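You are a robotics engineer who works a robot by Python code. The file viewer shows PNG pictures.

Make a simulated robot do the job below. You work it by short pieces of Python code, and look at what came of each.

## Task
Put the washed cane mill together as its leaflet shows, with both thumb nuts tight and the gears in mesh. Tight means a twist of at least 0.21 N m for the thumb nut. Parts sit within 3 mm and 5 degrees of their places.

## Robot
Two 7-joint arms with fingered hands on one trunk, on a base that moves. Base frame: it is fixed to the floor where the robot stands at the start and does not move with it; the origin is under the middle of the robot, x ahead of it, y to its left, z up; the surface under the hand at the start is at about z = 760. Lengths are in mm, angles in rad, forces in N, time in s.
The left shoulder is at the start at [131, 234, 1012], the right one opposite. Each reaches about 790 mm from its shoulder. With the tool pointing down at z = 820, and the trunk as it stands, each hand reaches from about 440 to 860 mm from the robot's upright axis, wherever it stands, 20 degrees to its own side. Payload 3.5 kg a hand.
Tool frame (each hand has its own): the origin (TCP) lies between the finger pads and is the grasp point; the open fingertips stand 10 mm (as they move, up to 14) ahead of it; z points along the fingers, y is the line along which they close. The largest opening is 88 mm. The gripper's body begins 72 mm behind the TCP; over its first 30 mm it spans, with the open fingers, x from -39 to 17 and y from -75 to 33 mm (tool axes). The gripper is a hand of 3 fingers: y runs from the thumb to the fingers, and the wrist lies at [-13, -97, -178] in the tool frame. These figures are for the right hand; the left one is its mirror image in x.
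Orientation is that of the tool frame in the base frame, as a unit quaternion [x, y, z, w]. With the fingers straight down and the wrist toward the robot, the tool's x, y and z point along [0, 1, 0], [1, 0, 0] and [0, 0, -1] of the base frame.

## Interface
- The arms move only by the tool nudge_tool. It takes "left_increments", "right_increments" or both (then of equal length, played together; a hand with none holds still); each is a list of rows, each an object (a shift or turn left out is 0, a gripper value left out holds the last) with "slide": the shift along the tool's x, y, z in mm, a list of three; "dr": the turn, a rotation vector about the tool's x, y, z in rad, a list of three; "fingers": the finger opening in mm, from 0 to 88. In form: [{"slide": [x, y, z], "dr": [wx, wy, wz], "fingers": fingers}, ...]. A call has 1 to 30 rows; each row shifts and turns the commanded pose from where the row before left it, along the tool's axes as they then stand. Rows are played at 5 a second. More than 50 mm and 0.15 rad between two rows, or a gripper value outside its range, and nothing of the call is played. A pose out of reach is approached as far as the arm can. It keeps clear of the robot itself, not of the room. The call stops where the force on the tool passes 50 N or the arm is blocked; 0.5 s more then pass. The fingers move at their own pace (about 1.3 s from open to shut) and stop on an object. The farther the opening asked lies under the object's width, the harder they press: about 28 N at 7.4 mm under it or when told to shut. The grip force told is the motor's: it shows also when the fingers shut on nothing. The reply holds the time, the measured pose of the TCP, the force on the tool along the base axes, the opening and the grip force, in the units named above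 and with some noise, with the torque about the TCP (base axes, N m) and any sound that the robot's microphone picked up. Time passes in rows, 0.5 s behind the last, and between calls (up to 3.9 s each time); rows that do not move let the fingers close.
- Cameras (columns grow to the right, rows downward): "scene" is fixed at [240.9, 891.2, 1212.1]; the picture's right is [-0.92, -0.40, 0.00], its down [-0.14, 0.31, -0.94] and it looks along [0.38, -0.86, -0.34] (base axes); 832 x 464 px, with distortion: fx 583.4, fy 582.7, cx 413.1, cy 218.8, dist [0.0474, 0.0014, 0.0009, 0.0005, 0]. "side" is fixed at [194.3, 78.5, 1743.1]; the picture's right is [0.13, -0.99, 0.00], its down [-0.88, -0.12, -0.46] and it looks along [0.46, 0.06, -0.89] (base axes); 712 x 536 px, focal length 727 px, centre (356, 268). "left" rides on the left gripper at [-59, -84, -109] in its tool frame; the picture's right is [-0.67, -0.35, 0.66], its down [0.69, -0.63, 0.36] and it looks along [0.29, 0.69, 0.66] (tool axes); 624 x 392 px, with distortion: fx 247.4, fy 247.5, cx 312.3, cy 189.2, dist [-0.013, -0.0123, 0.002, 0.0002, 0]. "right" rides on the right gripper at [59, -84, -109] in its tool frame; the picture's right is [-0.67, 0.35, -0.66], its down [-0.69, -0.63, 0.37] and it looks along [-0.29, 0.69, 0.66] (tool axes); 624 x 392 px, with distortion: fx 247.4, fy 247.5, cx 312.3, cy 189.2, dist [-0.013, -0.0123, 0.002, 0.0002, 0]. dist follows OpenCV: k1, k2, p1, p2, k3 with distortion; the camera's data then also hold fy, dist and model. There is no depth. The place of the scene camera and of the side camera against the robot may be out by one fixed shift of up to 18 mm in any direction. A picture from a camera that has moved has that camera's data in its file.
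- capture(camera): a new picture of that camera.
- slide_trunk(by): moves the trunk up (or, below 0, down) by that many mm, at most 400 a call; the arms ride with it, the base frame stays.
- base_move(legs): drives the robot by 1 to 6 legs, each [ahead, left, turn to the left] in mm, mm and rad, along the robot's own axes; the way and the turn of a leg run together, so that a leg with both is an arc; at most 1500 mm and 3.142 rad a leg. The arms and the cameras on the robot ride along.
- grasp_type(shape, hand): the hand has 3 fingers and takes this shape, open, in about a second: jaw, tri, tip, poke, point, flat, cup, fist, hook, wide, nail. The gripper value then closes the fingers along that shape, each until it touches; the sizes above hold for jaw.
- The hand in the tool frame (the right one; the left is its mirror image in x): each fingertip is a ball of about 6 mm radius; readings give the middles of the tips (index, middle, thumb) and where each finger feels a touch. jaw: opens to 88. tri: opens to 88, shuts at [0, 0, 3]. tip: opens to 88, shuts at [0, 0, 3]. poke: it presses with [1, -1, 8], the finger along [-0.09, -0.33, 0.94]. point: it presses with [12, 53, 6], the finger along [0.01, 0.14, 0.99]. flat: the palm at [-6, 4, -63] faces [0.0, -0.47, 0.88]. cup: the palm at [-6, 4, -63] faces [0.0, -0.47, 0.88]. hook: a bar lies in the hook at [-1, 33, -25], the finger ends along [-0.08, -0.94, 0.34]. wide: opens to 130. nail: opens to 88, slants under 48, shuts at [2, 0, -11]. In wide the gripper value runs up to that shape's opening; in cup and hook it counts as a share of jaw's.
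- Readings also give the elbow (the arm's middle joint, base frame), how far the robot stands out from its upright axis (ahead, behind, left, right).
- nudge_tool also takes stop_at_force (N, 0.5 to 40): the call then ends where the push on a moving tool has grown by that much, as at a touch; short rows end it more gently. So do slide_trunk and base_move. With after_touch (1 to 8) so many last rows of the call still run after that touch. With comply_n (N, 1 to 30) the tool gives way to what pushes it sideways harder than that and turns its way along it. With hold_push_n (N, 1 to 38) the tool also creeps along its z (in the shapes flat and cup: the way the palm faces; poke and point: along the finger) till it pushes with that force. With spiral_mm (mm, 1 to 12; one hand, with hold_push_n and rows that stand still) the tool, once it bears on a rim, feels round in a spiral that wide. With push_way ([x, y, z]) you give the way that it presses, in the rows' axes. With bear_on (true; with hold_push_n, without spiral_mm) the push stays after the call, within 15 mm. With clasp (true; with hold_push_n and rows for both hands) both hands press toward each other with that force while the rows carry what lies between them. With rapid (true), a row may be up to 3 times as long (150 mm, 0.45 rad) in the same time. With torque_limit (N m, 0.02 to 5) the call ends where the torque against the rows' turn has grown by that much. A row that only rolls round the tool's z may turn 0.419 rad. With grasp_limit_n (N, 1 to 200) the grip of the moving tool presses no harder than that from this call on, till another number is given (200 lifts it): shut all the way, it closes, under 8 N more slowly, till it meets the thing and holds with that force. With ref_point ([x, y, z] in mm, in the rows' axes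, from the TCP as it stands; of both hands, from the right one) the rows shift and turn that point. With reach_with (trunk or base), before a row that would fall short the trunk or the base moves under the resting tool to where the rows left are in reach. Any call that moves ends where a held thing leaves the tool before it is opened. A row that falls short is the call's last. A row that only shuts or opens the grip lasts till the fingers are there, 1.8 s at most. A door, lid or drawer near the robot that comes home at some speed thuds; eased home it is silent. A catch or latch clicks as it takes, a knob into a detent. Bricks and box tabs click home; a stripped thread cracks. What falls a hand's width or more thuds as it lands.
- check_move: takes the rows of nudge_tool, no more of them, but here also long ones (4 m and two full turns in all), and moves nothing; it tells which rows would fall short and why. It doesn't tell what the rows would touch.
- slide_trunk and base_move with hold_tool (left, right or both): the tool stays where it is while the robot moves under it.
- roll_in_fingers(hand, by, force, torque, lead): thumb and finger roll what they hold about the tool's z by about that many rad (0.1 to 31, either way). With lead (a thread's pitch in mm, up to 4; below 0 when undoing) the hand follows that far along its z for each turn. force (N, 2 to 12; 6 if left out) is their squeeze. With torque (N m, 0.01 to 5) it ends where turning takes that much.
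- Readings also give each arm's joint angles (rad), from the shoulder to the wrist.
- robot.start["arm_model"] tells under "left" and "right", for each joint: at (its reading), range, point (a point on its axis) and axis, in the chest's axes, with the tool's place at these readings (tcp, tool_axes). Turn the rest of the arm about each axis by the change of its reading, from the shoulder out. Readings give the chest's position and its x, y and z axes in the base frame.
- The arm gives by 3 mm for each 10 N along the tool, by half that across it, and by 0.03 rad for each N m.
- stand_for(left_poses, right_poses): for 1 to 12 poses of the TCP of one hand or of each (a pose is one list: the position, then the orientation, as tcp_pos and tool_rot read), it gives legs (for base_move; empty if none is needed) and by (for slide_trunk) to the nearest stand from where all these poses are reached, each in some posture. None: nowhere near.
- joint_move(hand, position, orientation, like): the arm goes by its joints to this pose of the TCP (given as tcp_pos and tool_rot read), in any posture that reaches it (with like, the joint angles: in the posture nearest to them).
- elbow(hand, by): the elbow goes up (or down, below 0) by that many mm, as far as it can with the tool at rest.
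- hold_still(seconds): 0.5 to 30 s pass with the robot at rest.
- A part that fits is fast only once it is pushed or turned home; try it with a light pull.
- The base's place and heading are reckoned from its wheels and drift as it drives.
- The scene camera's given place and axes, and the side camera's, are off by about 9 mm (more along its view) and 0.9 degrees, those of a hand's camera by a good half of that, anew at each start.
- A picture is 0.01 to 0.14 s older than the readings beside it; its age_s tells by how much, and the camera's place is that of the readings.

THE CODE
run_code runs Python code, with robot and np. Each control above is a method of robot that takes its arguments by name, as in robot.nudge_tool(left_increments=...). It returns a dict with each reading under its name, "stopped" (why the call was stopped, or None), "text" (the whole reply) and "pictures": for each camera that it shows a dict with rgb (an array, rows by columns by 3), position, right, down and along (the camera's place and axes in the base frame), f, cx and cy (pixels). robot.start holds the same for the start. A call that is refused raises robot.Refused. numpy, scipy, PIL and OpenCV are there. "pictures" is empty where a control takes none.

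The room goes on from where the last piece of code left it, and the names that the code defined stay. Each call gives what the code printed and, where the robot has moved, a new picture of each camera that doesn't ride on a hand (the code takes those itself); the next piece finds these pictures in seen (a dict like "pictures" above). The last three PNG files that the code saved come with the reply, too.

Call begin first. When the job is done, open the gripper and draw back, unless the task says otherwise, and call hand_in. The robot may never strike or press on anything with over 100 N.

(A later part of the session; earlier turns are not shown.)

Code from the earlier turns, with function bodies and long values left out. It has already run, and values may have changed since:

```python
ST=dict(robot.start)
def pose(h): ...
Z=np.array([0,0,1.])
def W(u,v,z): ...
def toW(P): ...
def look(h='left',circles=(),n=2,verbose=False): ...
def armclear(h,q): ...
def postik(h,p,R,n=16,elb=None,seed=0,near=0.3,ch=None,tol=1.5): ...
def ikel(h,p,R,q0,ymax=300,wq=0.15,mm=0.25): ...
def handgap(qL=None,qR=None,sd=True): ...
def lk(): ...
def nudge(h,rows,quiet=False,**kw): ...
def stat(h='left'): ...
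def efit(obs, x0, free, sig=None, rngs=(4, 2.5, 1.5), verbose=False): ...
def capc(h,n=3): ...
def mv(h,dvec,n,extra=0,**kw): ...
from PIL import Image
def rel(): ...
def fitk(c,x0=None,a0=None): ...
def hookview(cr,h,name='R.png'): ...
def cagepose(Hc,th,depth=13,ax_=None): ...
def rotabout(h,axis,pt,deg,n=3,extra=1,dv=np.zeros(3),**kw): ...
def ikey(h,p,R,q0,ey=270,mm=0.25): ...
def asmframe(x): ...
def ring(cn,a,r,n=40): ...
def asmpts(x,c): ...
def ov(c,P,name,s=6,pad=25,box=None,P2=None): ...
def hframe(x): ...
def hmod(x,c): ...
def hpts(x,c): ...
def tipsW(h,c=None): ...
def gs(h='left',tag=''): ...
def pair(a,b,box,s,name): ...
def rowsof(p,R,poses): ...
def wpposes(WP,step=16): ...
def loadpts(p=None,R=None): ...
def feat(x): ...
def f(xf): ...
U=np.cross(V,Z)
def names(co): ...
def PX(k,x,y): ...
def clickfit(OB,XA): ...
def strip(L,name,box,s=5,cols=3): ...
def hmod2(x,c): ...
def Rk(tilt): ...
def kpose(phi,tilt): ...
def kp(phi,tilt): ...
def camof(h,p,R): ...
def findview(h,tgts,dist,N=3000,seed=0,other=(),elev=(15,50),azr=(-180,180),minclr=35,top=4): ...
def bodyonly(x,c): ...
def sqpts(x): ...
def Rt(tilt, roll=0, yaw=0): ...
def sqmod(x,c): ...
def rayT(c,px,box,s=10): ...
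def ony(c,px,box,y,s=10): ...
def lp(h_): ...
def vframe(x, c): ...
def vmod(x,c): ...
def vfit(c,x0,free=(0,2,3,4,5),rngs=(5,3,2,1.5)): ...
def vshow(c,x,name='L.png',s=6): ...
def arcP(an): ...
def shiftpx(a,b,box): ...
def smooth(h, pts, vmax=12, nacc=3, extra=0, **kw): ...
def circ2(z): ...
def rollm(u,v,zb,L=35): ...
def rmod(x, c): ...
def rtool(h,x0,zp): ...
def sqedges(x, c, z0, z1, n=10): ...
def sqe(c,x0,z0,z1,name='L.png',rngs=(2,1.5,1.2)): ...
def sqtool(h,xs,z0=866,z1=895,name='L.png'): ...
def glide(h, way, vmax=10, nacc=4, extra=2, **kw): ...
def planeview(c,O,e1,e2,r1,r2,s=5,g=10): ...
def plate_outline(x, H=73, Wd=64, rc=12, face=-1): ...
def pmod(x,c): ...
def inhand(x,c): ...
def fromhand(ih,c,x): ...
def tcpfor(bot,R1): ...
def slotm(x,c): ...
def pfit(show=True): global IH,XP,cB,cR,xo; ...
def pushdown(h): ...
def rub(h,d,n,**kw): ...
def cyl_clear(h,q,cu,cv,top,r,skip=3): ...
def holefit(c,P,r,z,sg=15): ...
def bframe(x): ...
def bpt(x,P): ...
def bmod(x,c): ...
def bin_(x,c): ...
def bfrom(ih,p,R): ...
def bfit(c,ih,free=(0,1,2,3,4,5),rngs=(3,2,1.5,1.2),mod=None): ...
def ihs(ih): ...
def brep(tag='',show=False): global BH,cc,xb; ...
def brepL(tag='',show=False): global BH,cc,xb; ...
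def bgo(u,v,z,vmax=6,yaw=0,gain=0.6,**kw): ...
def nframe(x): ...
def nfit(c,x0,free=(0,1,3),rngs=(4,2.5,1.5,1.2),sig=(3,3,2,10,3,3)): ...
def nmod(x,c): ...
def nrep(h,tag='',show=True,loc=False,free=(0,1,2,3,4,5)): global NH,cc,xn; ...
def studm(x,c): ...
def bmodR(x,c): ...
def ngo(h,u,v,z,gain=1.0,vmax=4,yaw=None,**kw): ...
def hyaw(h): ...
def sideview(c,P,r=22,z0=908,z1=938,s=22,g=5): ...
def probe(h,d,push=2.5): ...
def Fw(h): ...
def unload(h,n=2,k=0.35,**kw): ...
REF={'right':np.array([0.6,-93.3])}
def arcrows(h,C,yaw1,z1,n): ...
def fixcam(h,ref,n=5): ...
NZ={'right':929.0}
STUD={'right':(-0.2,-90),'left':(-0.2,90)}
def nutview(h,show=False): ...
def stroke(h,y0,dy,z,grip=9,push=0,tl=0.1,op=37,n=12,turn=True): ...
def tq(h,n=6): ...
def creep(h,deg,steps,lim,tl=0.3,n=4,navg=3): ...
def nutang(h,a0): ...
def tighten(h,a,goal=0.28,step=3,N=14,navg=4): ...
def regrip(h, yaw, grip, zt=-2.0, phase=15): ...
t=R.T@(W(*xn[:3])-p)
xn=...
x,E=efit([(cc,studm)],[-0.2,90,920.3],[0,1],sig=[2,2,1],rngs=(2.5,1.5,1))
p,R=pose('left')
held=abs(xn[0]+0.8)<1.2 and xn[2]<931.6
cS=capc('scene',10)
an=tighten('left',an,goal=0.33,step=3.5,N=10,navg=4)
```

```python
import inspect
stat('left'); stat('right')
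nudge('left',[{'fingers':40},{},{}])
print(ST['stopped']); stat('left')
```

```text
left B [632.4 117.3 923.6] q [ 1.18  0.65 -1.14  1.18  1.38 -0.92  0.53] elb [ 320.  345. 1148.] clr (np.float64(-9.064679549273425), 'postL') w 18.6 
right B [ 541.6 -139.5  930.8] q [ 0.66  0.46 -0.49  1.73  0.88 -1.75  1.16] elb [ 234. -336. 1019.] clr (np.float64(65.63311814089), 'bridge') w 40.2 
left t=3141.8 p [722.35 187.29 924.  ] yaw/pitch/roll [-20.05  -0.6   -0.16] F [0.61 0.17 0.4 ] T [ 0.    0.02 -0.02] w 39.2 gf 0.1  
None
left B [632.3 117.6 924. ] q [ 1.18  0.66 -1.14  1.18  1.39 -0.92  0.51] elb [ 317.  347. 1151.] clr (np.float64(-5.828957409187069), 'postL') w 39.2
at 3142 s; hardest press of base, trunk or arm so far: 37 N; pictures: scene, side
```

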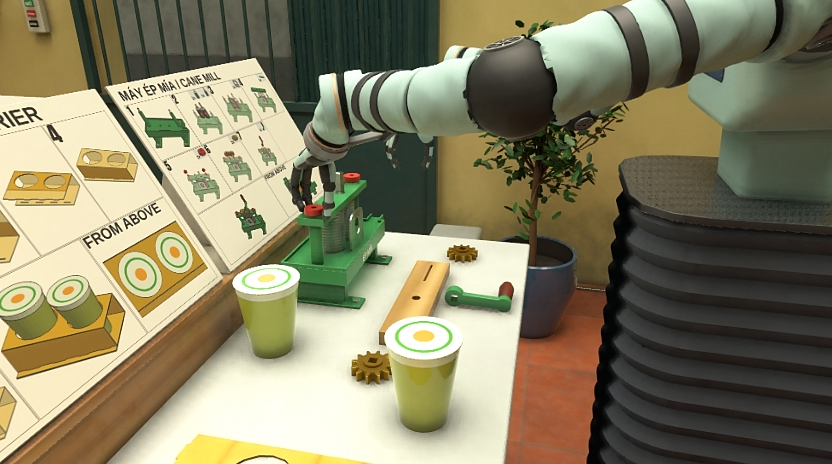

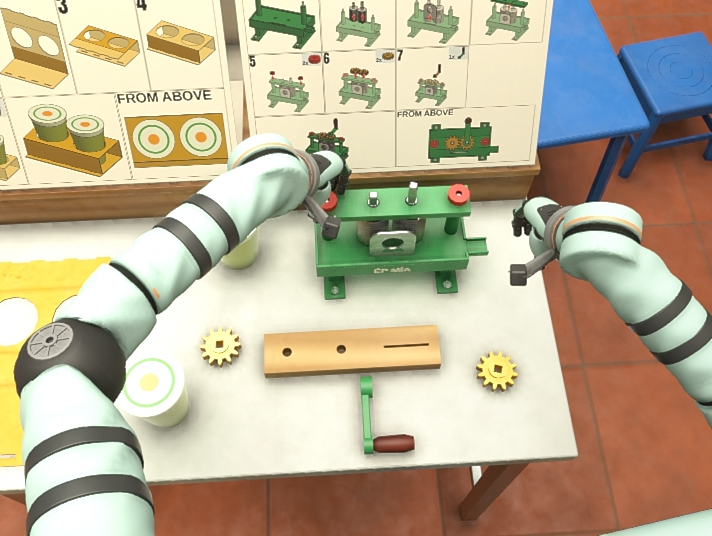

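```python
mv('left',Z*45,5,extra=2,stop_at_force=6) if False else None
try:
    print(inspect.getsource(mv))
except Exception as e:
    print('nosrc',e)
import types
names=[k for k,v in globals().items() if isinstance(v,types.FunctionType)]
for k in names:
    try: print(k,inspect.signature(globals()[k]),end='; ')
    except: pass
print()
print(ST.keys())
```

```text
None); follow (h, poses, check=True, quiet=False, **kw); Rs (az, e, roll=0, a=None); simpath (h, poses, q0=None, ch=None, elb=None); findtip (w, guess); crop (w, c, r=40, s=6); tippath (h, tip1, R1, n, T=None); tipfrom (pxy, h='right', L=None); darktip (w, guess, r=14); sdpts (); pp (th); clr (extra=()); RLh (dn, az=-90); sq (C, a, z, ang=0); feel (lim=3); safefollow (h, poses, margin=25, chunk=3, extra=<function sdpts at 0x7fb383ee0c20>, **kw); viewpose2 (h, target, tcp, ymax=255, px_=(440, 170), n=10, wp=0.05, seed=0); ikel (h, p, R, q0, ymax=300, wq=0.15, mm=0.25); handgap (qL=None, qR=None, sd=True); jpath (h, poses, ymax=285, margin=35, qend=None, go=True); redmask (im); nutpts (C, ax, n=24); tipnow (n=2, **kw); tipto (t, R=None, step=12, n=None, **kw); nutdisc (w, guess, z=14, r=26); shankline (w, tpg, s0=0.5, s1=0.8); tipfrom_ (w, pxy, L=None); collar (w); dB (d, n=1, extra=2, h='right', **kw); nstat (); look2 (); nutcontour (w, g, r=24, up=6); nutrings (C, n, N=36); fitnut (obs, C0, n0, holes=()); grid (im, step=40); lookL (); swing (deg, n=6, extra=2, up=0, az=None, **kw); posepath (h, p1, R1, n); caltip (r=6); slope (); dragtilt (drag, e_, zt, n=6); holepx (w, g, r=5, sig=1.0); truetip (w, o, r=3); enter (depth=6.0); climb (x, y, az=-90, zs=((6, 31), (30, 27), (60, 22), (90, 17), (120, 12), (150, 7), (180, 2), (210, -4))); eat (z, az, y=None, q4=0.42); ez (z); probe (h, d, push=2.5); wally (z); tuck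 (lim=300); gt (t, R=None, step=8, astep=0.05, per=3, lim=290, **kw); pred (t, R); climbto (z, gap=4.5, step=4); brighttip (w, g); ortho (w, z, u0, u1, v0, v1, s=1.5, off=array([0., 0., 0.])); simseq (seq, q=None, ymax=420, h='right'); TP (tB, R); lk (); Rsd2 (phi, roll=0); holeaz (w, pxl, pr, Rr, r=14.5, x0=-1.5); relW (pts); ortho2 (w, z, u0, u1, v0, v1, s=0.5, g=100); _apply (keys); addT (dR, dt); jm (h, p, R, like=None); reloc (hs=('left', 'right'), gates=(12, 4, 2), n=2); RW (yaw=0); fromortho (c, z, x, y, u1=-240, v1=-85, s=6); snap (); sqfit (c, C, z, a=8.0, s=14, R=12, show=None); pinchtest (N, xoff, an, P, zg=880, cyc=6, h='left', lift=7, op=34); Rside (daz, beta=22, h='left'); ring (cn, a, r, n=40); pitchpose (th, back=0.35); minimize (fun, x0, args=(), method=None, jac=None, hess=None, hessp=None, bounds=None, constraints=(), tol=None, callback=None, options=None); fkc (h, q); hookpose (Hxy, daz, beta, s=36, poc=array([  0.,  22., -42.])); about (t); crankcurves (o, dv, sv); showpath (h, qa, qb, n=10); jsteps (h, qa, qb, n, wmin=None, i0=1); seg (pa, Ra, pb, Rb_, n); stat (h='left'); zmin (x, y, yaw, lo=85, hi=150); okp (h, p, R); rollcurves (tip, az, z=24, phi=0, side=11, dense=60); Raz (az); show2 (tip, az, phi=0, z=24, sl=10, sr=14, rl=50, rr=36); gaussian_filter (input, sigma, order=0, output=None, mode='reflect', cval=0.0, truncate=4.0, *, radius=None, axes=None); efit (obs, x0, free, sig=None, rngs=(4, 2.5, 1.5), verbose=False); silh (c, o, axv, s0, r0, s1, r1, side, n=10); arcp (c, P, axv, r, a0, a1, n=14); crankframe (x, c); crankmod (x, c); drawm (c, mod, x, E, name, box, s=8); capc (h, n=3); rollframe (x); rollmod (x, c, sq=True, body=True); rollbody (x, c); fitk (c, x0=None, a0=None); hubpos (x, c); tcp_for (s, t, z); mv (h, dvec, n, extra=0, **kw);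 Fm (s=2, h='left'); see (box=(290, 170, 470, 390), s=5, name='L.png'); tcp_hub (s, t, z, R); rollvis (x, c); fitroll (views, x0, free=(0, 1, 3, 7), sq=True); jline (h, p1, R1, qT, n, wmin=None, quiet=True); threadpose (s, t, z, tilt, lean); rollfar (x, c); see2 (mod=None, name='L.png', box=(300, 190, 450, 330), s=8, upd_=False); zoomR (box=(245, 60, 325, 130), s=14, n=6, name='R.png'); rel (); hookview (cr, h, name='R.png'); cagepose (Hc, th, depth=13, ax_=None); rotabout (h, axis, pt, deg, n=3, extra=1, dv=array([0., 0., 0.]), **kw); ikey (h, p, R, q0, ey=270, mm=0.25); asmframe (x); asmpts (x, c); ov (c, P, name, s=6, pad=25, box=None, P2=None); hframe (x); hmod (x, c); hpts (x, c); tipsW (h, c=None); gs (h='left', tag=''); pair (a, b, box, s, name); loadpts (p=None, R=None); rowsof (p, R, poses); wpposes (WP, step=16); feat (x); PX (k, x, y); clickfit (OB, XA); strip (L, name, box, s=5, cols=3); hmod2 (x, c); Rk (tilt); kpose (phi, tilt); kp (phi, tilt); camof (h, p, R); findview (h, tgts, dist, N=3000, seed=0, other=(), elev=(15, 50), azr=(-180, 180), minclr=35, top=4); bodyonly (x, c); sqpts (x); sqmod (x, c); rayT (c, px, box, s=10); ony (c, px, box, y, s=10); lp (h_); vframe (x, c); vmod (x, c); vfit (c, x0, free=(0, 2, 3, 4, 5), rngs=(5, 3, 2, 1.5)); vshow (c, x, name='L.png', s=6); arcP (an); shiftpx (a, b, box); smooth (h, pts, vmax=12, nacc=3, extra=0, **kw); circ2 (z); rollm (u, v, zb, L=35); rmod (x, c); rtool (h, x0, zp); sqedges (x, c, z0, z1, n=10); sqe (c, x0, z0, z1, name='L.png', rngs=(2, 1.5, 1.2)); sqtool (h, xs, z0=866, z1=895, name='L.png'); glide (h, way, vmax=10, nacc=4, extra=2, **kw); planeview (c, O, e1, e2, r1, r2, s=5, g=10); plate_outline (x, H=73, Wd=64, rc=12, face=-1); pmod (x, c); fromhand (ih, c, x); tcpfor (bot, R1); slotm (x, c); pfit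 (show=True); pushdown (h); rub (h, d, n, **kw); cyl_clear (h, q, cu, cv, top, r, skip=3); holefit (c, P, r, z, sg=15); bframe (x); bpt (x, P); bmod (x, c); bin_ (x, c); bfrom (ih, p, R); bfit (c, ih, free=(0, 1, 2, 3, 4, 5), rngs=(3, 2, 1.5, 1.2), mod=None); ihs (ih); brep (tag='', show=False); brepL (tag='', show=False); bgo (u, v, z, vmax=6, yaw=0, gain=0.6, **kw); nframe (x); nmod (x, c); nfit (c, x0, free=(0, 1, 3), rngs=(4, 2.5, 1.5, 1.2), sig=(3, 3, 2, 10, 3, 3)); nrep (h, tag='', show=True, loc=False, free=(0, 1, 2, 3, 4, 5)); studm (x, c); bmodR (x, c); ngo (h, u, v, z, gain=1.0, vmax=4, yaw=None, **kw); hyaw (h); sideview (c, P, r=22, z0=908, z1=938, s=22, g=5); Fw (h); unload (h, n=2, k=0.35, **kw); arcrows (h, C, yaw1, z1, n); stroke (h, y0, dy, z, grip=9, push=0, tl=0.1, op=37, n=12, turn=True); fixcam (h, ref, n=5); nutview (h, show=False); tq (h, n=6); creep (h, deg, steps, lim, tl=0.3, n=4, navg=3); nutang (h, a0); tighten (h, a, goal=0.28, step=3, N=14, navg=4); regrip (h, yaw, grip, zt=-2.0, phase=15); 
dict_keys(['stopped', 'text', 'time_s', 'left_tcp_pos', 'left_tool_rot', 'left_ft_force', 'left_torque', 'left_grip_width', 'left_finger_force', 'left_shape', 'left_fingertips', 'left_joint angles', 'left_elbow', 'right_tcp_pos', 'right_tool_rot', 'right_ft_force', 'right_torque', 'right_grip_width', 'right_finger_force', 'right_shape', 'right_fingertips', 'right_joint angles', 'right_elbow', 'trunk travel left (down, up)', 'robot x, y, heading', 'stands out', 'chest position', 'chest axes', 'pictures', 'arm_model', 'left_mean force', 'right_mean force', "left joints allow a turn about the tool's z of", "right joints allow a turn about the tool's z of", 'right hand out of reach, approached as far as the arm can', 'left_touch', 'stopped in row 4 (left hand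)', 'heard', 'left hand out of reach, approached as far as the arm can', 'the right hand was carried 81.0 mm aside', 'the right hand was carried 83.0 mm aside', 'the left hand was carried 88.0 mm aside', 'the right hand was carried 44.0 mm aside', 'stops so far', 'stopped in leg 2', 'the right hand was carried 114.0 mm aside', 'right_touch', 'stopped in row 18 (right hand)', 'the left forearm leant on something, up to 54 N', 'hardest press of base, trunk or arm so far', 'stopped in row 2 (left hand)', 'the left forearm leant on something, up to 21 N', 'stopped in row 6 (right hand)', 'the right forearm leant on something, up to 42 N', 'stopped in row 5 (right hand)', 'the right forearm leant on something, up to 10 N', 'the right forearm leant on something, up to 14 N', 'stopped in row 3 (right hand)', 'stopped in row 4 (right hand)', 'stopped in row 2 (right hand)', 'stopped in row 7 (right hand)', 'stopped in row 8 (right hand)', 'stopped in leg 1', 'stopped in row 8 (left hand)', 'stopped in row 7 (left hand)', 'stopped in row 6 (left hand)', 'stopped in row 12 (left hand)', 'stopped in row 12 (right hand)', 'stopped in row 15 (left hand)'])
at 3142 s; hardest press of base, trunk or arm so far: 37 N; pictures: none, as the robot has not moved
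```

```python
import dis
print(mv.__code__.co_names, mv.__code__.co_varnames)
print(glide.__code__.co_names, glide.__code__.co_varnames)
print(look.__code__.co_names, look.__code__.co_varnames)
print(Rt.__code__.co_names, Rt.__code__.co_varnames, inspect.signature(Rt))
p,R=pose('left'); print(toW(p))
glide('left',[(p+Z*45,R)],vmax=8)
print(ST['stopped']); p,R=pose('left'); print(toW(p))
```

```text
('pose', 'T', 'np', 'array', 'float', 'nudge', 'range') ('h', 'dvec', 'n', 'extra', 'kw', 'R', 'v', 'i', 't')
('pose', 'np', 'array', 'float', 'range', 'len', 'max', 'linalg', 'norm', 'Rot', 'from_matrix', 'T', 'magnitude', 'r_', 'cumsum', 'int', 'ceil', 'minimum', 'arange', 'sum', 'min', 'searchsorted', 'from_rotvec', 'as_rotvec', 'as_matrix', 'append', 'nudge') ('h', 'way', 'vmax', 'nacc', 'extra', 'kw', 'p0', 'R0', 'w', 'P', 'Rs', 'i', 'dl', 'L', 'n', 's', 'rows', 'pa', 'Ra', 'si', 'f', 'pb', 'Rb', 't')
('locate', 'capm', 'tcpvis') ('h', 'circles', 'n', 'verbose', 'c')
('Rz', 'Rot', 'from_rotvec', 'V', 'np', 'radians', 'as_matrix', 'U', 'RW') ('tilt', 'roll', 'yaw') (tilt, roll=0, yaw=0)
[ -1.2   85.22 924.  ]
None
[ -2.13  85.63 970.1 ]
at 3144 s; hardest press of base, trunk or arm so far: 37 N; pictures: scene, side
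```

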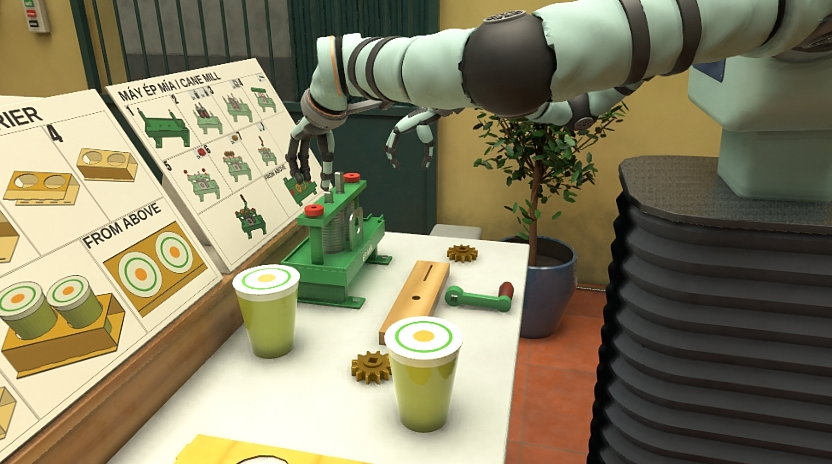

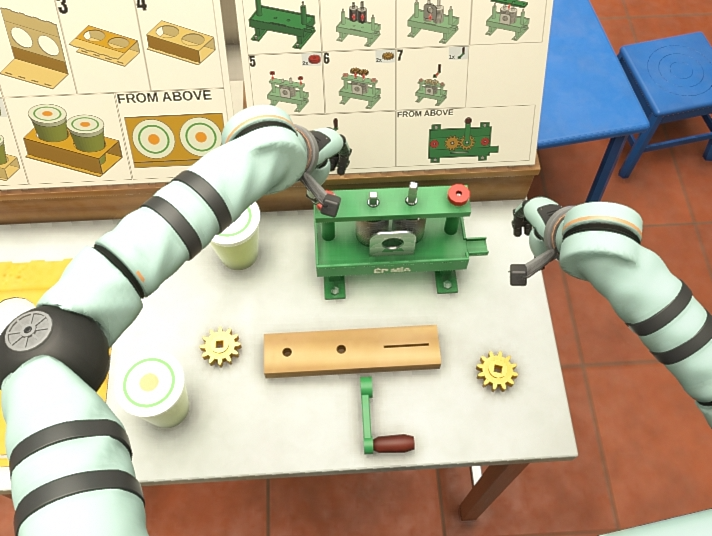

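```python
from PIL import Image
c=look('left',n=3)
print(c['tv'] if 'tv' in c else None, [k for k in c.keys()])
Image.fromarray(np.clip(c['rgb'],0,255).astype(np.uint8)).resize((1248,784),Image.LANCZOS).save('L.png')
cr=capc('right',2)
Image.fromarray(np.clip(cr['rgb'],0,255).astype(np.uint8)).resize((1248,784),Image.LANCZOS).save('R.png')
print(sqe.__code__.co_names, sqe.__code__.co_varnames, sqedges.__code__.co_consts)
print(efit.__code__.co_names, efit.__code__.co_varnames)
```

```text
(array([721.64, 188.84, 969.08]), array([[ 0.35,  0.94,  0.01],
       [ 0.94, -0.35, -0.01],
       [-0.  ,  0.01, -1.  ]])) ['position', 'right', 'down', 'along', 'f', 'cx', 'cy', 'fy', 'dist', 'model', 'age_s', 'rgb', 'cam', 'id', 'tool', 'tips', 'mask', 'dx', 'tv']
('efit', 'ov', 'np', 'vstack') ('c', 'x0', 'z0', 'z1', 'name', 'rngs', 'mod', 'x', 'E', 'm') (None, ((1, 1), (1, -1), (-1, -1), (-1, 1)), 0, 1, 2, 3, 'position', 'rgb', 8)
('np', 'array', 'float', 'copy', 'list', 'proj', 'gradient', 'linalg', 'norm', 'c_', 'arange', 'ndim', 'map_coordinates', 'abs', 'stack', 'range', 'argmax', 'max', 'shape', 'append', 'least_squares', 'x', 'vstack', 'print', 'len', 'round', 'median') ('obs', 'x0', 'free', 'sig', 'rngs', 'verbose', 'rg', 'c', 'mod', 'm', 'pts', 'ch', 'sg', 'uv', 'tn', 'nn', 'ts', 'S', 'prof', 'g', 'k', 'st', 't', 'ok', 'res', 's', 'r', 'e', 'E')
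at 3144 s; hardest press of base, trunk or arm so far: 37 N; pictures: L.png, R.png
```

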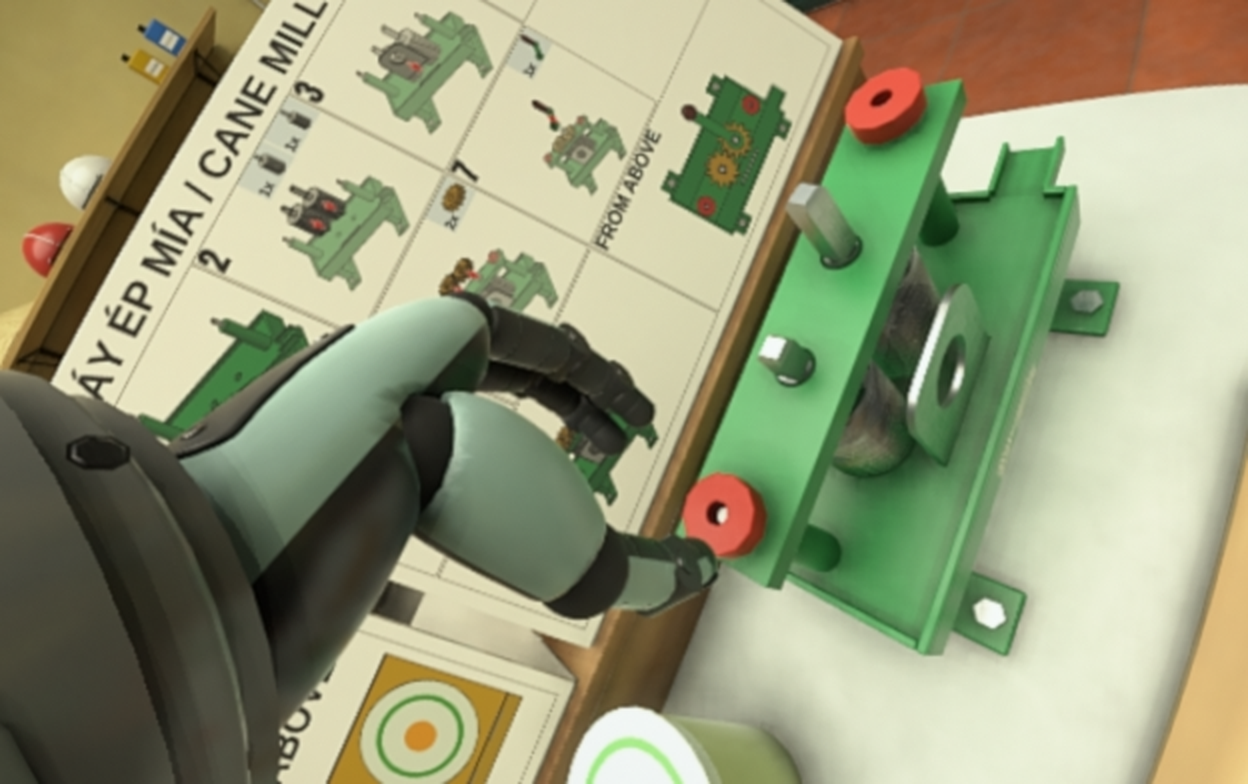

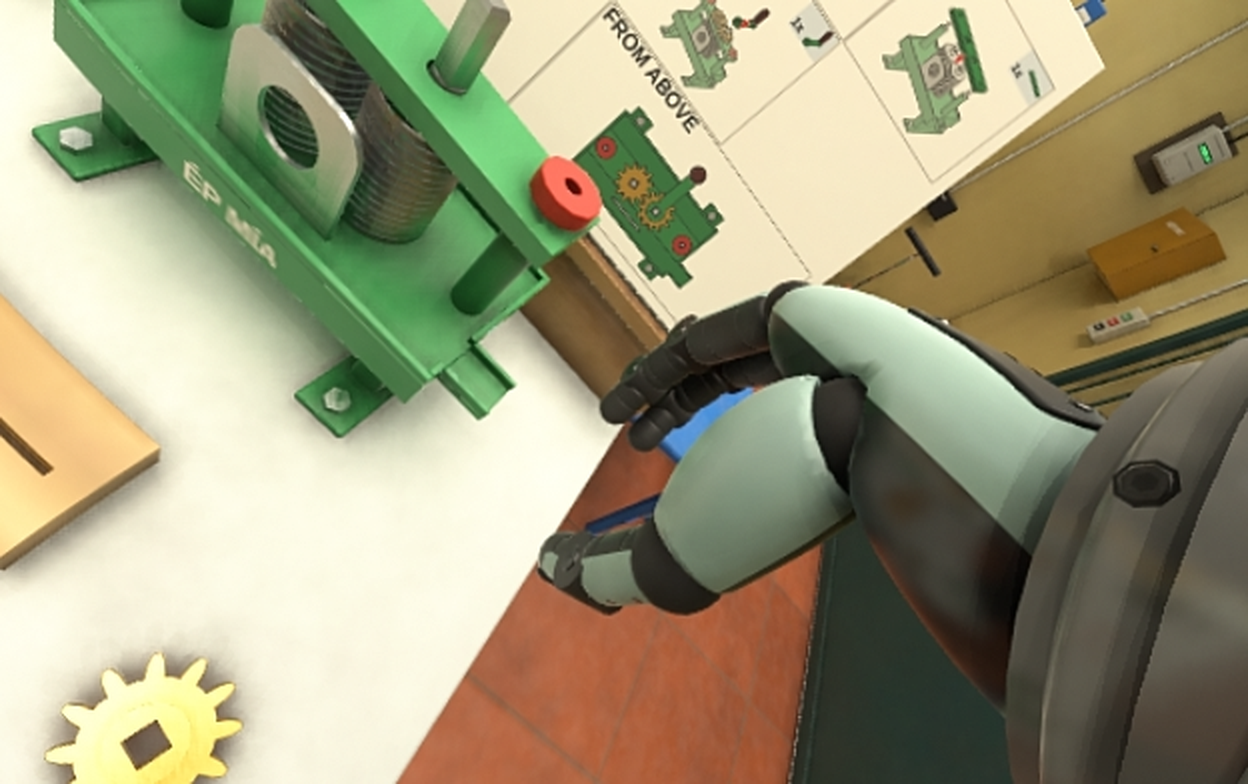

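```python
def dd(f):
    out=[]
    for i in dis.get_instructions(f):
        if i.opname in ('RESUME','PRECALL','PUSH_NULL','CACHE','POP_TOP','COPY','EXTENDED_ARG','MAKE_CELL','COPY_FREE_VARS'): continue
        s=i.argrepr.replace('NULL + ','').replace('NULL|self + ','')
        if i.opname.startswith('STORE'): s='=>'+s+';'
        elif i.opname=='CALL': s='()%d'%i.arg
        elif i.opname in('LOAD_ATTR','LOAD_METHOD'): s='.'+s
        elif not s: s=i.opname.lower()
        elif i.opname.startswith('POP_JUMP') or i.opname.startswith('JUMP') or i.opname=='FOR_ITER': s=i.opname.lower()[:16]
        if 'code object' in s: s='<code>'
        out.append(s)
    print(f.__name__,':',' '.join(out)); print()
for f in (regrip,tighten,nutview,tq,nutang,unload): dd(f)
```

```text
regrip : nutview + NULL h ()1 unpack_sequence =>x, t; =>nn, x; 3 binary_subscr phase + yaw - 15 + 30 % 15 - yaw + hyaw + NULL h ()1 - =>da; pose + NULL h ()1 unpack_sequence =>p, R; rotabout + NULL h Z p, da max + NULL 2 int + NULL abs + NULL da ()1 7 / ()1 1 + ()2 2 R np .array + NULL|self t 0 binary_subscr t 1 binary_subscr 0.3 + 0 build_list ()1 @ ('n', 'extra', 'dv') call_kw range + NULL 4 ()1 get_iter for_iter =>k; nutview + NULL h ()1 unpack_sequence =>x, t; =>nn, t; 0 -0.3 zt build_list - =>e; np .abs + NULL|self e ()1 .max + NULL|self ()0 0.6 bool(<) pop_jump_if_true Fw + NULL h ()1 2 binary_subscr 2 bool(>) pop_jump_if_fals jump_forward nudge + NULL h 'slide' 0.4 e * get_iter v swap build_list swap get_iter for_iter =>v; float + NULL v ()1 list_append jump_backward end_for swap =>v; build_map build_list 2 * build_map build_map build_list + True ('quiet',) call_kw jump_backward end_for print + NULL 'nut' x None 4 binary_slice .round + NULL|self 1 ()1 't' t .round + NULL|self 1 ()1 'yaw %.0f' hyaw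 + NULL h ()1 % 'F' Fw + NULL h ()1 .round + NULL|self 1 ()1 'T0' tq + NULL h 4 ()2 0 binary_subscr ()9 nudge + NULL h 'fingers' 0 build_map build_map build_map build_map build_list True grip ('quiet', 'grasp_limit_n') call_kw gs + NULL h ()1 x 3 binary_subscr return_value swap swap =>v; reraise

tighten : range + NULL N ()1 get_iter for_iter =>i; pose + NULL h ()1 unpack_sequence =>p, R; Fw + NULL h ()1 =>F; rotabout + NULL h Z p, step unary_negative 2 2 0.2 F 0 binary_subscr U * F 1 binary_subscr V * + * ('n', 'extra', 'dv') call_kw ST 'stopped' binary_subscr =>st; tq + NULL h, navg ()2 unpack_sequence =>T, S; nutang + NULL h, a step 2 / - ()2 =>a; print + NULL 'yaw %.1f Tz %.3f+-%.2f nut %.1f' hyaw + NULL h ()1 T 2 binary_subscr S 2 binary_subscr a build_tuple % 'F' Fw + NULL h ()1 .round + NULL|self 1 ()1 'gf' ST h '_finger_force' + binary_subscr ST h '_fingertips' + binary_subscr st to_bool pop_jump_if_true '' ()7 st to_bool pop_jump_if_true T 2 binary_subscr goal bool(>) pop_jump_if_true ST h '_grip_width' + binary_subscr 12 bool(<) pop_jump_if_true jump_backward a return_value end_for a return_value

nutview : look + NULL h 2 ('n',) call_kw =>c; None =>best; (0, 10, 20) get_iter for_iter =>a; nfit + NULL c build_list STUD h binary_subscr list_extend NZ h binary_subscr list_append a list_append 0 list_append 0 list_append (0, 1, 3) (3, 2, 1.2, 1.0) ('free', 'rngs') call_kw unpack_sequence =>x, n; best pop_jump_if_none n, best 1 binary_subscr bool(>) pop_jump_if_true jump_backward x, n build_tuple =>best; jump_backward end_for best unpack_sequence =>x, n; c 'tv' binary_subscr unpack_sequence =>p, R; R .T W + NULL x None 3 binary_slice call_function_ex p - @ =>t; show to_bool pop_jump_if_fals ov + NULL c np .vstack + NULL|self nmod + NULL x, c ()2 get_iter m swap build_list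 swap get_iter for_iter =>m, m; 0 binary_subscr list_append jump_backward end_for swap =>m; ()1 h 0 binary_subscr .upper + NULL|self ()0 '.png' + 10 30 ('pad',) call_kw x, t n build_tuple return_value swap swap =>m; reraise

tq : build_list =>T; range + NULL n ()1 get_iter for_iter =>i; upd + NULL robot .hold_still + NULL|self 0.5 ('seconds',) call_kw ()1 T .append + NULL|self ST h '_torque' + binary_subscr ()1 jump_backward end_for np .array + NULL|self T ()1 =>T, T; .mean + NULL|self 0 ()1 .round + NULL|self 3 ()1 T .std + NULL|self 0 ()1 .round + NULL|self 3 ()1 build_tuple return_value

nutang : look + NULL h 3 ('n',) call_kw =>c; nfit + NULL c build_list STUD h binary_subscr list_extend NZ h binary_subscr list_append a0 list_append 0 list_append 0 list_append (0, 1, 3) (2.5, 1.5, 1.0) ('free', 'rngs') call_kw unpack_sequence =>x, n; x 3 binary_subscr return_value

unload : range + NULL n ()1 get_iter for_iter =>i; Fw + NULL h ()1 =>F; np .hypot + NULL|self F 0 binary_subscr F 1 binary_subscr ()2 0.9 bool(<) pop_jump_if_fals jump_forward mv + NULL h, k F 0 binary_subscr U * F 1 binary_subscr V * + * 1 build_tuple 'extra' 4 build_map kw dict_merge call_function_ex jump_backward end_for Fw + NULL h ()1 .round + NULL|self 1 ()1 return_value
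at 3144 s; hardest press of base, trunk or arm so far: 37 N; pictures: none, as the robot has not moved
```

```python
glide('left',[(W(-60,150,985),Rt(0,0,-10))],vmax=14)
print(ST['stopped'])
glide('right',[(W(-70,-150,965),Rt(0,0,15)),(W(0,-90,955),Rt(0,0,30))],vmax=14)
print(ST['stopped'],handgap(sd=False))
x,(t,nn)=nutview('right',show=True); print(x.round(1),t.round(1),nn)
stat('right')
```

```text
None
None 152.6740559050533
Traceback (most recent call last):
  File "code491", line 5, in <module>
    x,(t,nn)=nutview('right',show=True); print(x.round(1),t.round(1),nn)
    ^^^^^^^^
ValueError: too many values to unpack (expected 2)
at 3150 s; hardest press of base, trunk or arm so far: 37 N; pictures: scene, side, R.png
```

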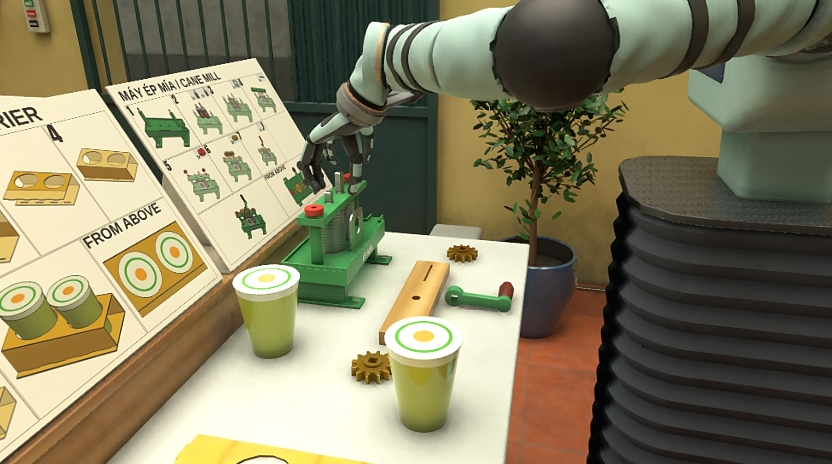

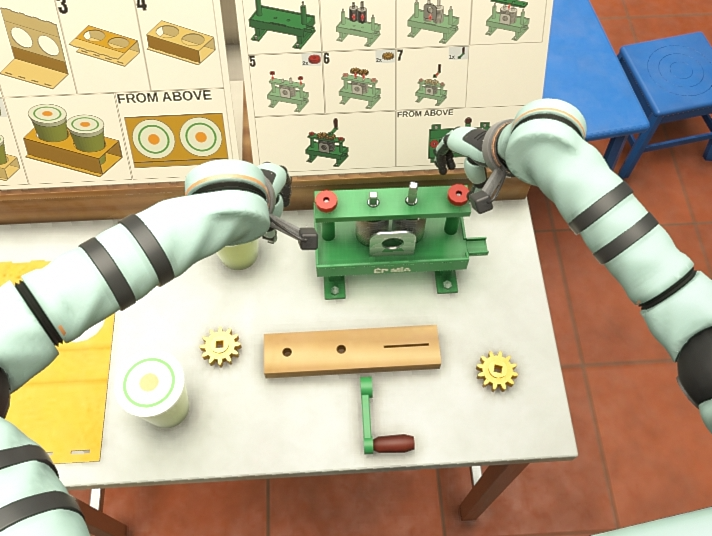

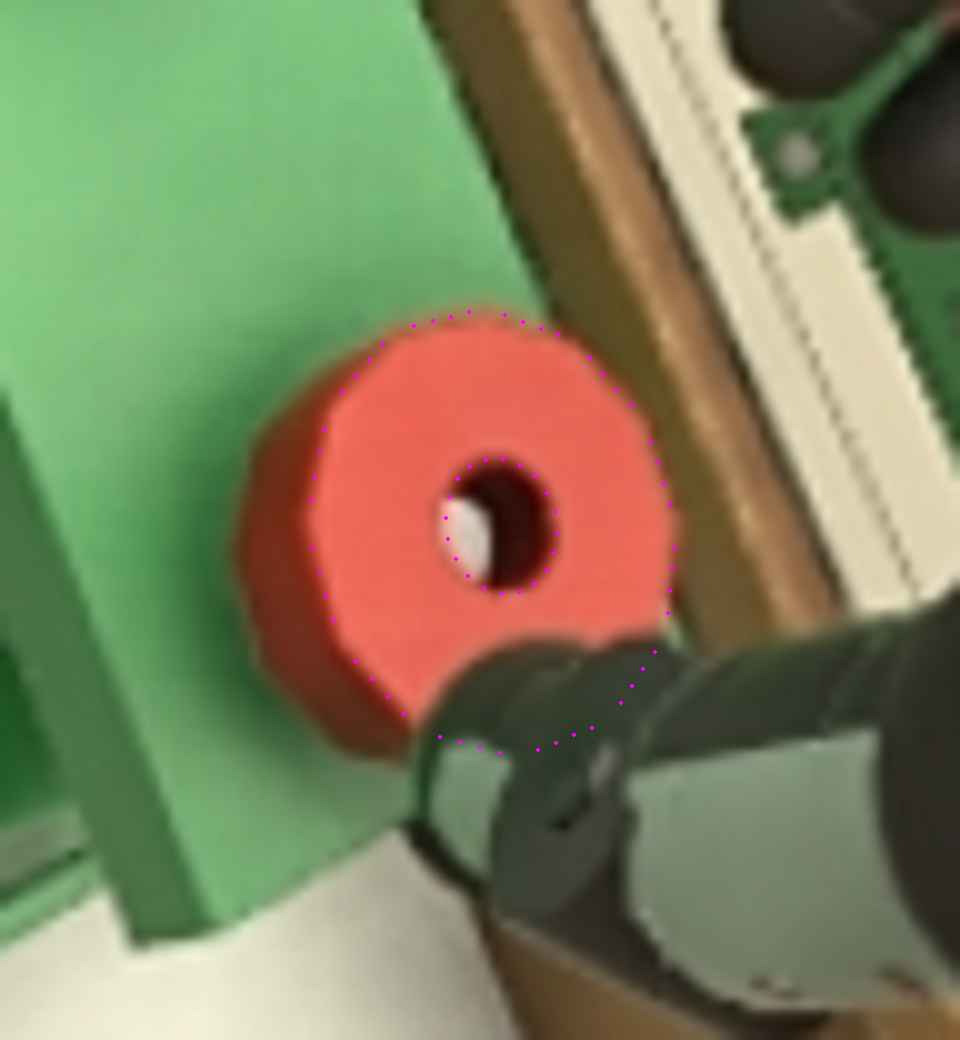

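```python
x,t,nn=nutview('right'); print(x.round(1),t.round(1),nn)
p,R=pose('right')
d=R@np.array([t[0],t[1]+0.3,0])
glide('right',[(p+d,R),(p+d+Z*(-(t[2]-6)),R)],vmax=6,stop_at_force=4)
print(ST['stopped'])
x,t,nn=nutview('right'); print(x.round(1),t.round(1),nn)
if not ST['stopped']:
    p,R=pose('right')
    glide('right',[(p+R@np.array([t[0],t[1]+0.3,t[2]+1.0]),R)],vmax=3,stop_at_force=3)
    print(ST['stopped'])
    ANR=regrip('right',30,22,zt=-1.5)
```

```text
[  0.4 -89.9 925.2   7.2   0.    0. ] [-1.9 -2.8 31.5] 59
None
[  0.6 -90.5 925.2   8.    0.    0. ] [ 0.3 -0.5  4.5] 67
None
nut [  0.3 -90.  925.2   8.4] t [-0.3 -0.2 -1.6] yaw 23 F [-0.   0.2  0.2] T0 [0.   0.   0.01]
 z 921.9 w 22.1 gf 15.2 [[8.4, 15.7, 2.9], [-6.5, 18.4, 1.9], [1.4, -15.8, 1.4]] [[5.7, 14.6, 5.2], [-6.1, 13.9, 1.8], [0.3, -12.8, 2.4]] [-0.   0.5  0.8]
at 3160 s; hardest press of base, trunk or arm so far: 37 N; pictures: scene, side
```

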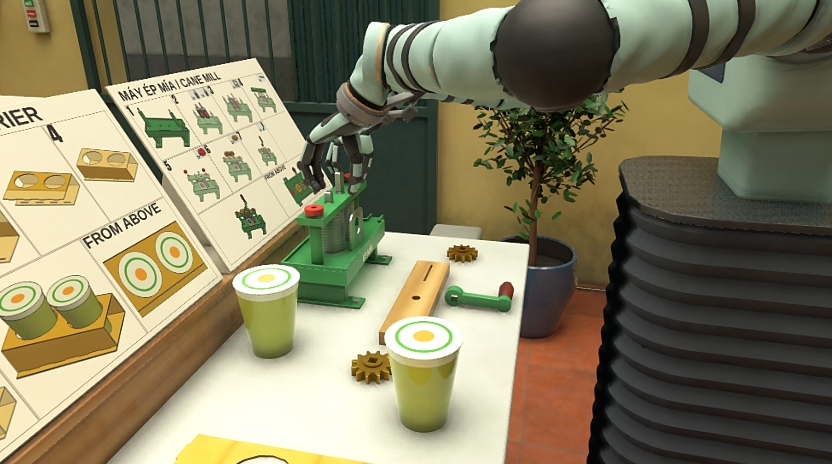

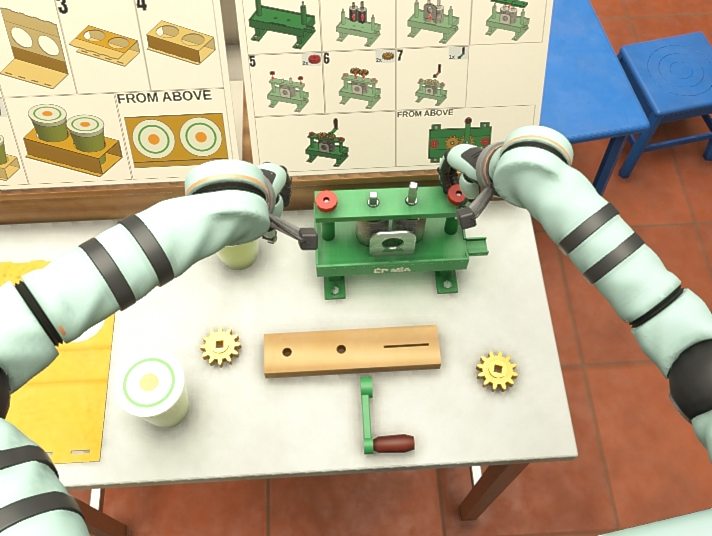

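```python
ANR=tighten('right',ANR,goal=0.31,step=3,N=10,navg=4)
```

```text
yaw 19.9 Tz 0.022+-0.01 nut 8.5 F [-2.8  0.2  0.8] gf 21.9 [[8.0, 15.4, 3.2], [-7.6, 17.9, 1.7], [-0.4, -16.2, 1.6]] 
yaw 17.0 Tz 0.138+-0.02 nut 7.6 F [ 0.6  2.2 -0.1] gf 22.7 [[8.0, 15.4, 3.2], [-8.5, 19.4, 2.3], [0.2, -16.5, 1.3]] 
yaw 14.3 Tz 0.210+-0.01 nut 5.8 F [-1.4  2.4 -0. ] gf 22.3 [[7.8, 13.6, 2.5], [-5.8, 19.2, 2.3], [0.8, -15.8, 1.8]] 
yaw 11.3 Tz 0.240+-0.02 nut 5.9 F [1.3 2.  0.2] gf 21.8 [[9.3, 13.7, 2.1], [-5.8, 19.2, 2.3], [0.8, -15.8, 1.8]] 
yaw 8.0 Tz 0.082+-0.02 nut 8.1 F [13.3 12.1  0. ] gf 22.0 [[7.0, 9.2, 4.3], [-7.7, 15.2, 2.9], [11.2, 5.0, -2.7]]
at 3175 s; hardest press of base, trunk or arm so far: 37 N; pictures: scene, side
```

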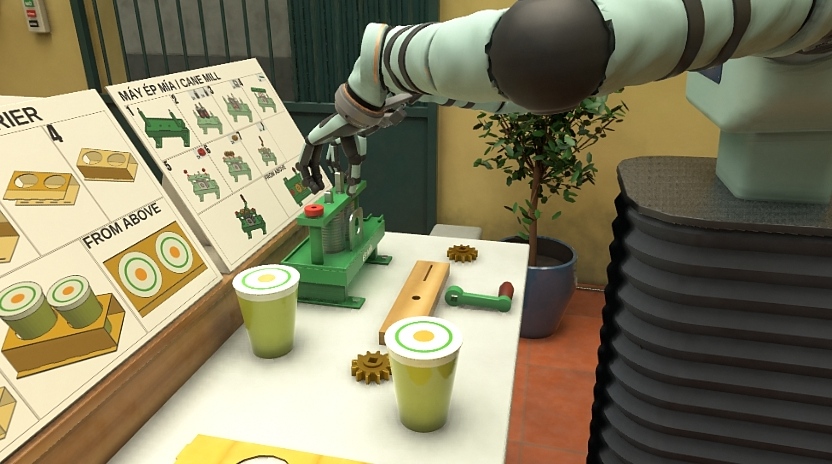

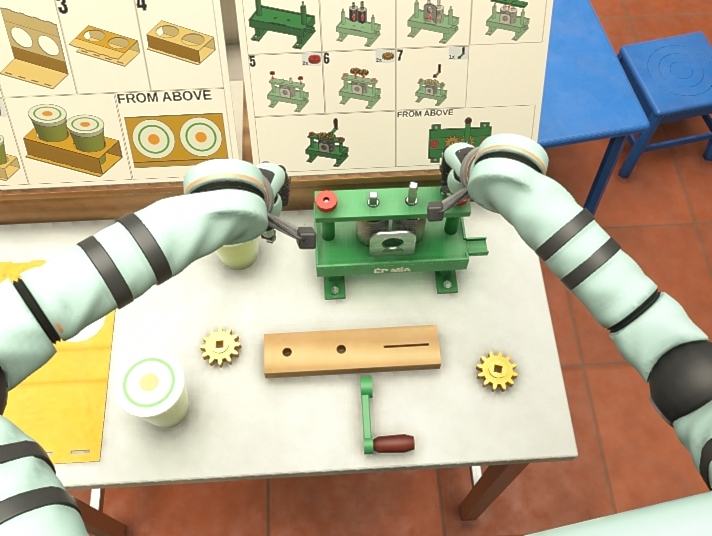

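```python
nudge('right',[{'fingers':44},{},{}]); print(ST['stopped'])
p,R=pose('right')
glide('right',[(p+Z*42,R)],vmax=7,stop_at_force=6); print(ST['stopped'])
x,t,nn=nutview('right'); print(x.round(1),t.round(1),nn)
dd(ikel); dd(postik); dd(stat)
```

```text
right t=3178.1 p [755.39  19.67 923.8 ] yaw/pitch/roll [18.23 -0.35  0.1 ] F [0.73 0.57 0.5 ] T [-0.01 -0.01  0.02] w 44.5 gf 0.1  
None
None
[  0.  -90.1 925.2  11.    0.    0. ] [-0.9  0.6 40.1] 61
ikel : h 'left' bool(==) pop_jump_if_fals 1 jump_forward -1 =>s; np .array + NULL|self AM h binary_subscr 'range' binary_subscr ()1 .T unpack_sequence =>lo; =>hi; R h hi lo mm p q0 s wq ymax build_tuple <code> make_function closure =>f; least_squares + NULL f np .clip + NULL|self q0 lo 0.02 + hi 0.02 - ()3 lo hi build_tuple 60 ('bounds', 'max_nfev') call_kw .x =>q; fk + NULL h q True ()3 unpack_sequence =>a, b; =>ps; q round + NULL float + NULL np .linalg .norm + NULL|self a p - ()1 ()1 1 ()2 Binv + NULL ps 3 binary_subscr ()1 .round + NULL|self 0 ()1 build_tuple return_value

postik : np .random .RandomState + NULL|self seed ()1 =>rs; np .array + NULL|self ST h '_joint angles' + binary_subscr ()1 =>qc; build_list =>out; range + NULL n ()1 get_iter for_iter =>k; k 0 bool(==) pop_jump_if_fals qc jump_forward np .r_ rs .uniform + NULL|self 0.3 2.4 ()2 rs .uniform + NULL|self 0.1 1.6 ()2 rs .uniform + NULL|self -2.2 1 ()2 rs .uniform + NULL|self 0.4 2 ()2 rs .uniform + NULL|self -2.6 2.6 ()2 rs .uniform + NULL|self -2.2 2.2 ()2 rs .uniform + NULL|self -2.6 2.6 ()2 build_tuple binary_subscr =>q0; ikf + NULL h np .array + NULL|self p float ()2 R, q0 ch, elb ()6 unpack_sequence =>q; =>e, m; =>el; e, tol bool(<) pop_jump_if_true jump_backward all + NULL q build_tuple <code> make_function closure out get_iter ()0 ()1 to_bool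 pop_jump_if_true jump_backward out .append + NULL|self min + NULL m 0.5 ()2 unary_negative 3 * near np .abs + NULL|self q qc - ()1 .sum + NULL|self ()0 * 3 / + elb pop_jump_if_not_ 0 jump_forward max + NULL 0 elb el 2 binary_subscr - ()2 60 / + q m el build_tuple ()1 jump_backward end_for out .sort + NULL|self <code> make_function ('key',) call_kw out return_value

stat : np .array + NULL|self ST h '_joint angles' + binary_subscr ()1 =>q; print + NULL h 'B' np .round + NULL|self Binv + NULL pose + NULL h ()1 0 binary_subscr ()1 1 ()2 'q' np .round + NULL|self q 2 ()2 'elb' np .round + NULL|self Binv + NULL ST h '_elbow' + binary_subscr ()1 ()1 'clr' armclear + NULL h, q ()2 'w' ST h '_grip_width' + binary_subscr ST 'stopped' binary_subscr to_bool pop_jump_if_true '' ()12 None
at 3181 s; hardest press of base, trunk or arm so far: 37 N; pictures: scene, side
```

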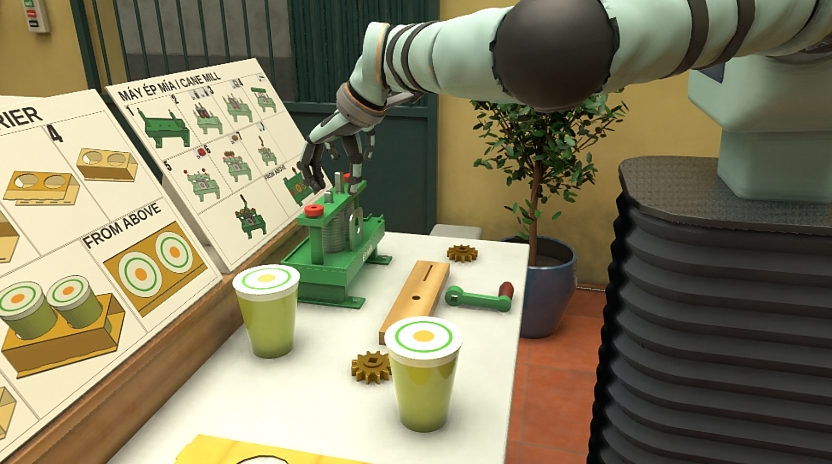

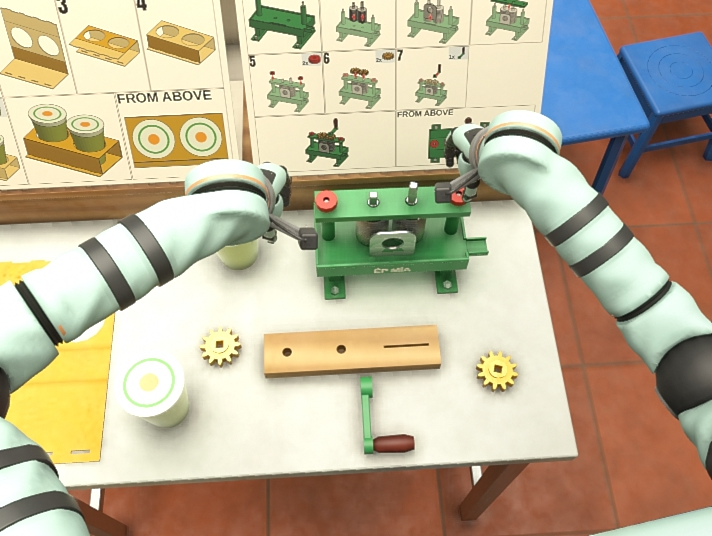

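```python
glide('right',[(W(-60,-170,975),Rt(0,0,8)),(W(-130,-290,960),Rt(0,0,0))],vmax=16); print(ST['stopped']); stat('right')
qL=np.array(ST['left_joint angles']); qR=np.array(ST['right_joint angles'])
for yaw in (-10,-20,-35,-50):
    for z in (965,923):
        q,e,el=ikel('left',W(0,-90,z),Rt(0,0,yaw),qL,ymax=420)
        print(yaw,z,q.round(2),e,el,armclear('left',q),round(handgap(q,qR,sd=False)))
```

```text
None
right B [ 505.9 -258.2  960.8] q [ 0.47  0.64 -0.21  1.95  1.08 -1.87  1.11] elb [ 184. -397. 1017.] clr (np.float64(151.61921629777729), 'leaflets') w 44.5 
-10 965 [ 1.51  0.17 -1.38  0.78  1.31 -1.12  1.24] 0.0 [ 344.  175. 1193.] (np.float64(-0.7027057404249035), 'lshaft') 113
-10 923 [ 1.45  0.1  -1.37  0.66  1.24 -1.03  1.19] 0.0 [ 335.  161. 1168.] (np.float64(-12.0), 'lshaft') 112
-20 965 [ 1.5   0.2  -1.37  0.8   1.38 -1.01  0.99] 0.0 [ 346.  186. 1193.] (np.float64(-0.23396810947247104), 'lshaft') 120
-20 923 [ 1.43  0.13 -1.36  0.69  1.31 -0.93  0.93] 0.0 [ 338.  172. 1167.] (np.float64(-12.0), 'lshaft') 125
-35 965 [ 1.51  0.23 -1.39  0.75  1.61 -0.89  0.52] 0.0 [ 347.  192. 1195.] (np.float64(-6.906289854883688), 'lshaft') 138
-35 923 [ 1.43  0.15 -1.36  0.63  1.57 -0.82  0.43] 0.0 [ 339.  177. 1168.] (np.float64(-12.0), 'lshaft') 142
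-50 965 [ 1.49  0.18 -1.31  0.58  1.9  -0.91 -0.02] 0.0 [ 344.  180. 1190.] (np.float64(-9.296468060841638), 'lshaft') 161
-50 923 [ 1.44  0.06 -1.26  0.37  1.92 -0.87 -0.2 ] 0.0 [ 332.  152. 1166.] (np.float64(-12.916986006586608), 'nutR') 165
at 3186 s; hardest press of base, trunk or arm so far: 37 N; pictures: scene, side
```

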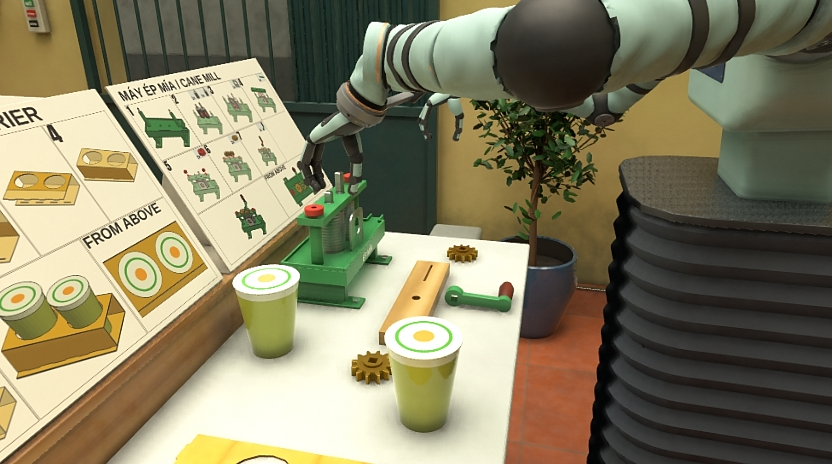

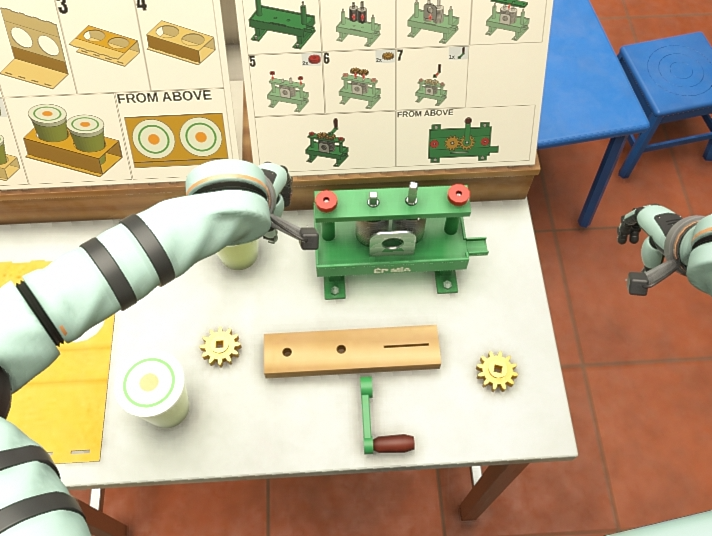

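```python
STUD0=dict(STUD); NZ0=dict(NZ); print(STUD0,NZ0)
STUD['left']=STUD0['right']; NZ['left']=NZ0['right']
nudge('left',[{'fingers':42}],quiet=True)
glide('left',[(W(-20,60,995),Rt(0,0,-10)),(W(0,-90,990),Rt(0,0,-10)),(W(0,-93,957),Rt(0,0,-10))],vmax=14); print(ST['stopped']); stat('left')
x,t,nn=nutview('left',show=True); print(x.round(1),t.round(1),nn)
```

```text
{'right': (-0.2, -90), 'left': (-0.8, 89.5)} {'right': np.float64(925.2115312849369), 'left': 925.7}
None
left B [634.  -58.8 957.2] q [ 1.43  0.15 -1.2   0.81  1.15 -1.2   1.24] elb [ 338.  178. 1171.] clr (np.float64(13.852667395372862), 'leaflets') w 41.6 
[  0.1 -89.8 925.2   9.9   0.    0. ] [-0.3 -0.6 32.4] 67
at 3193 s; hardest press of base, trunk or arm so far: 37 N; pictures: scene, side, L.png
```

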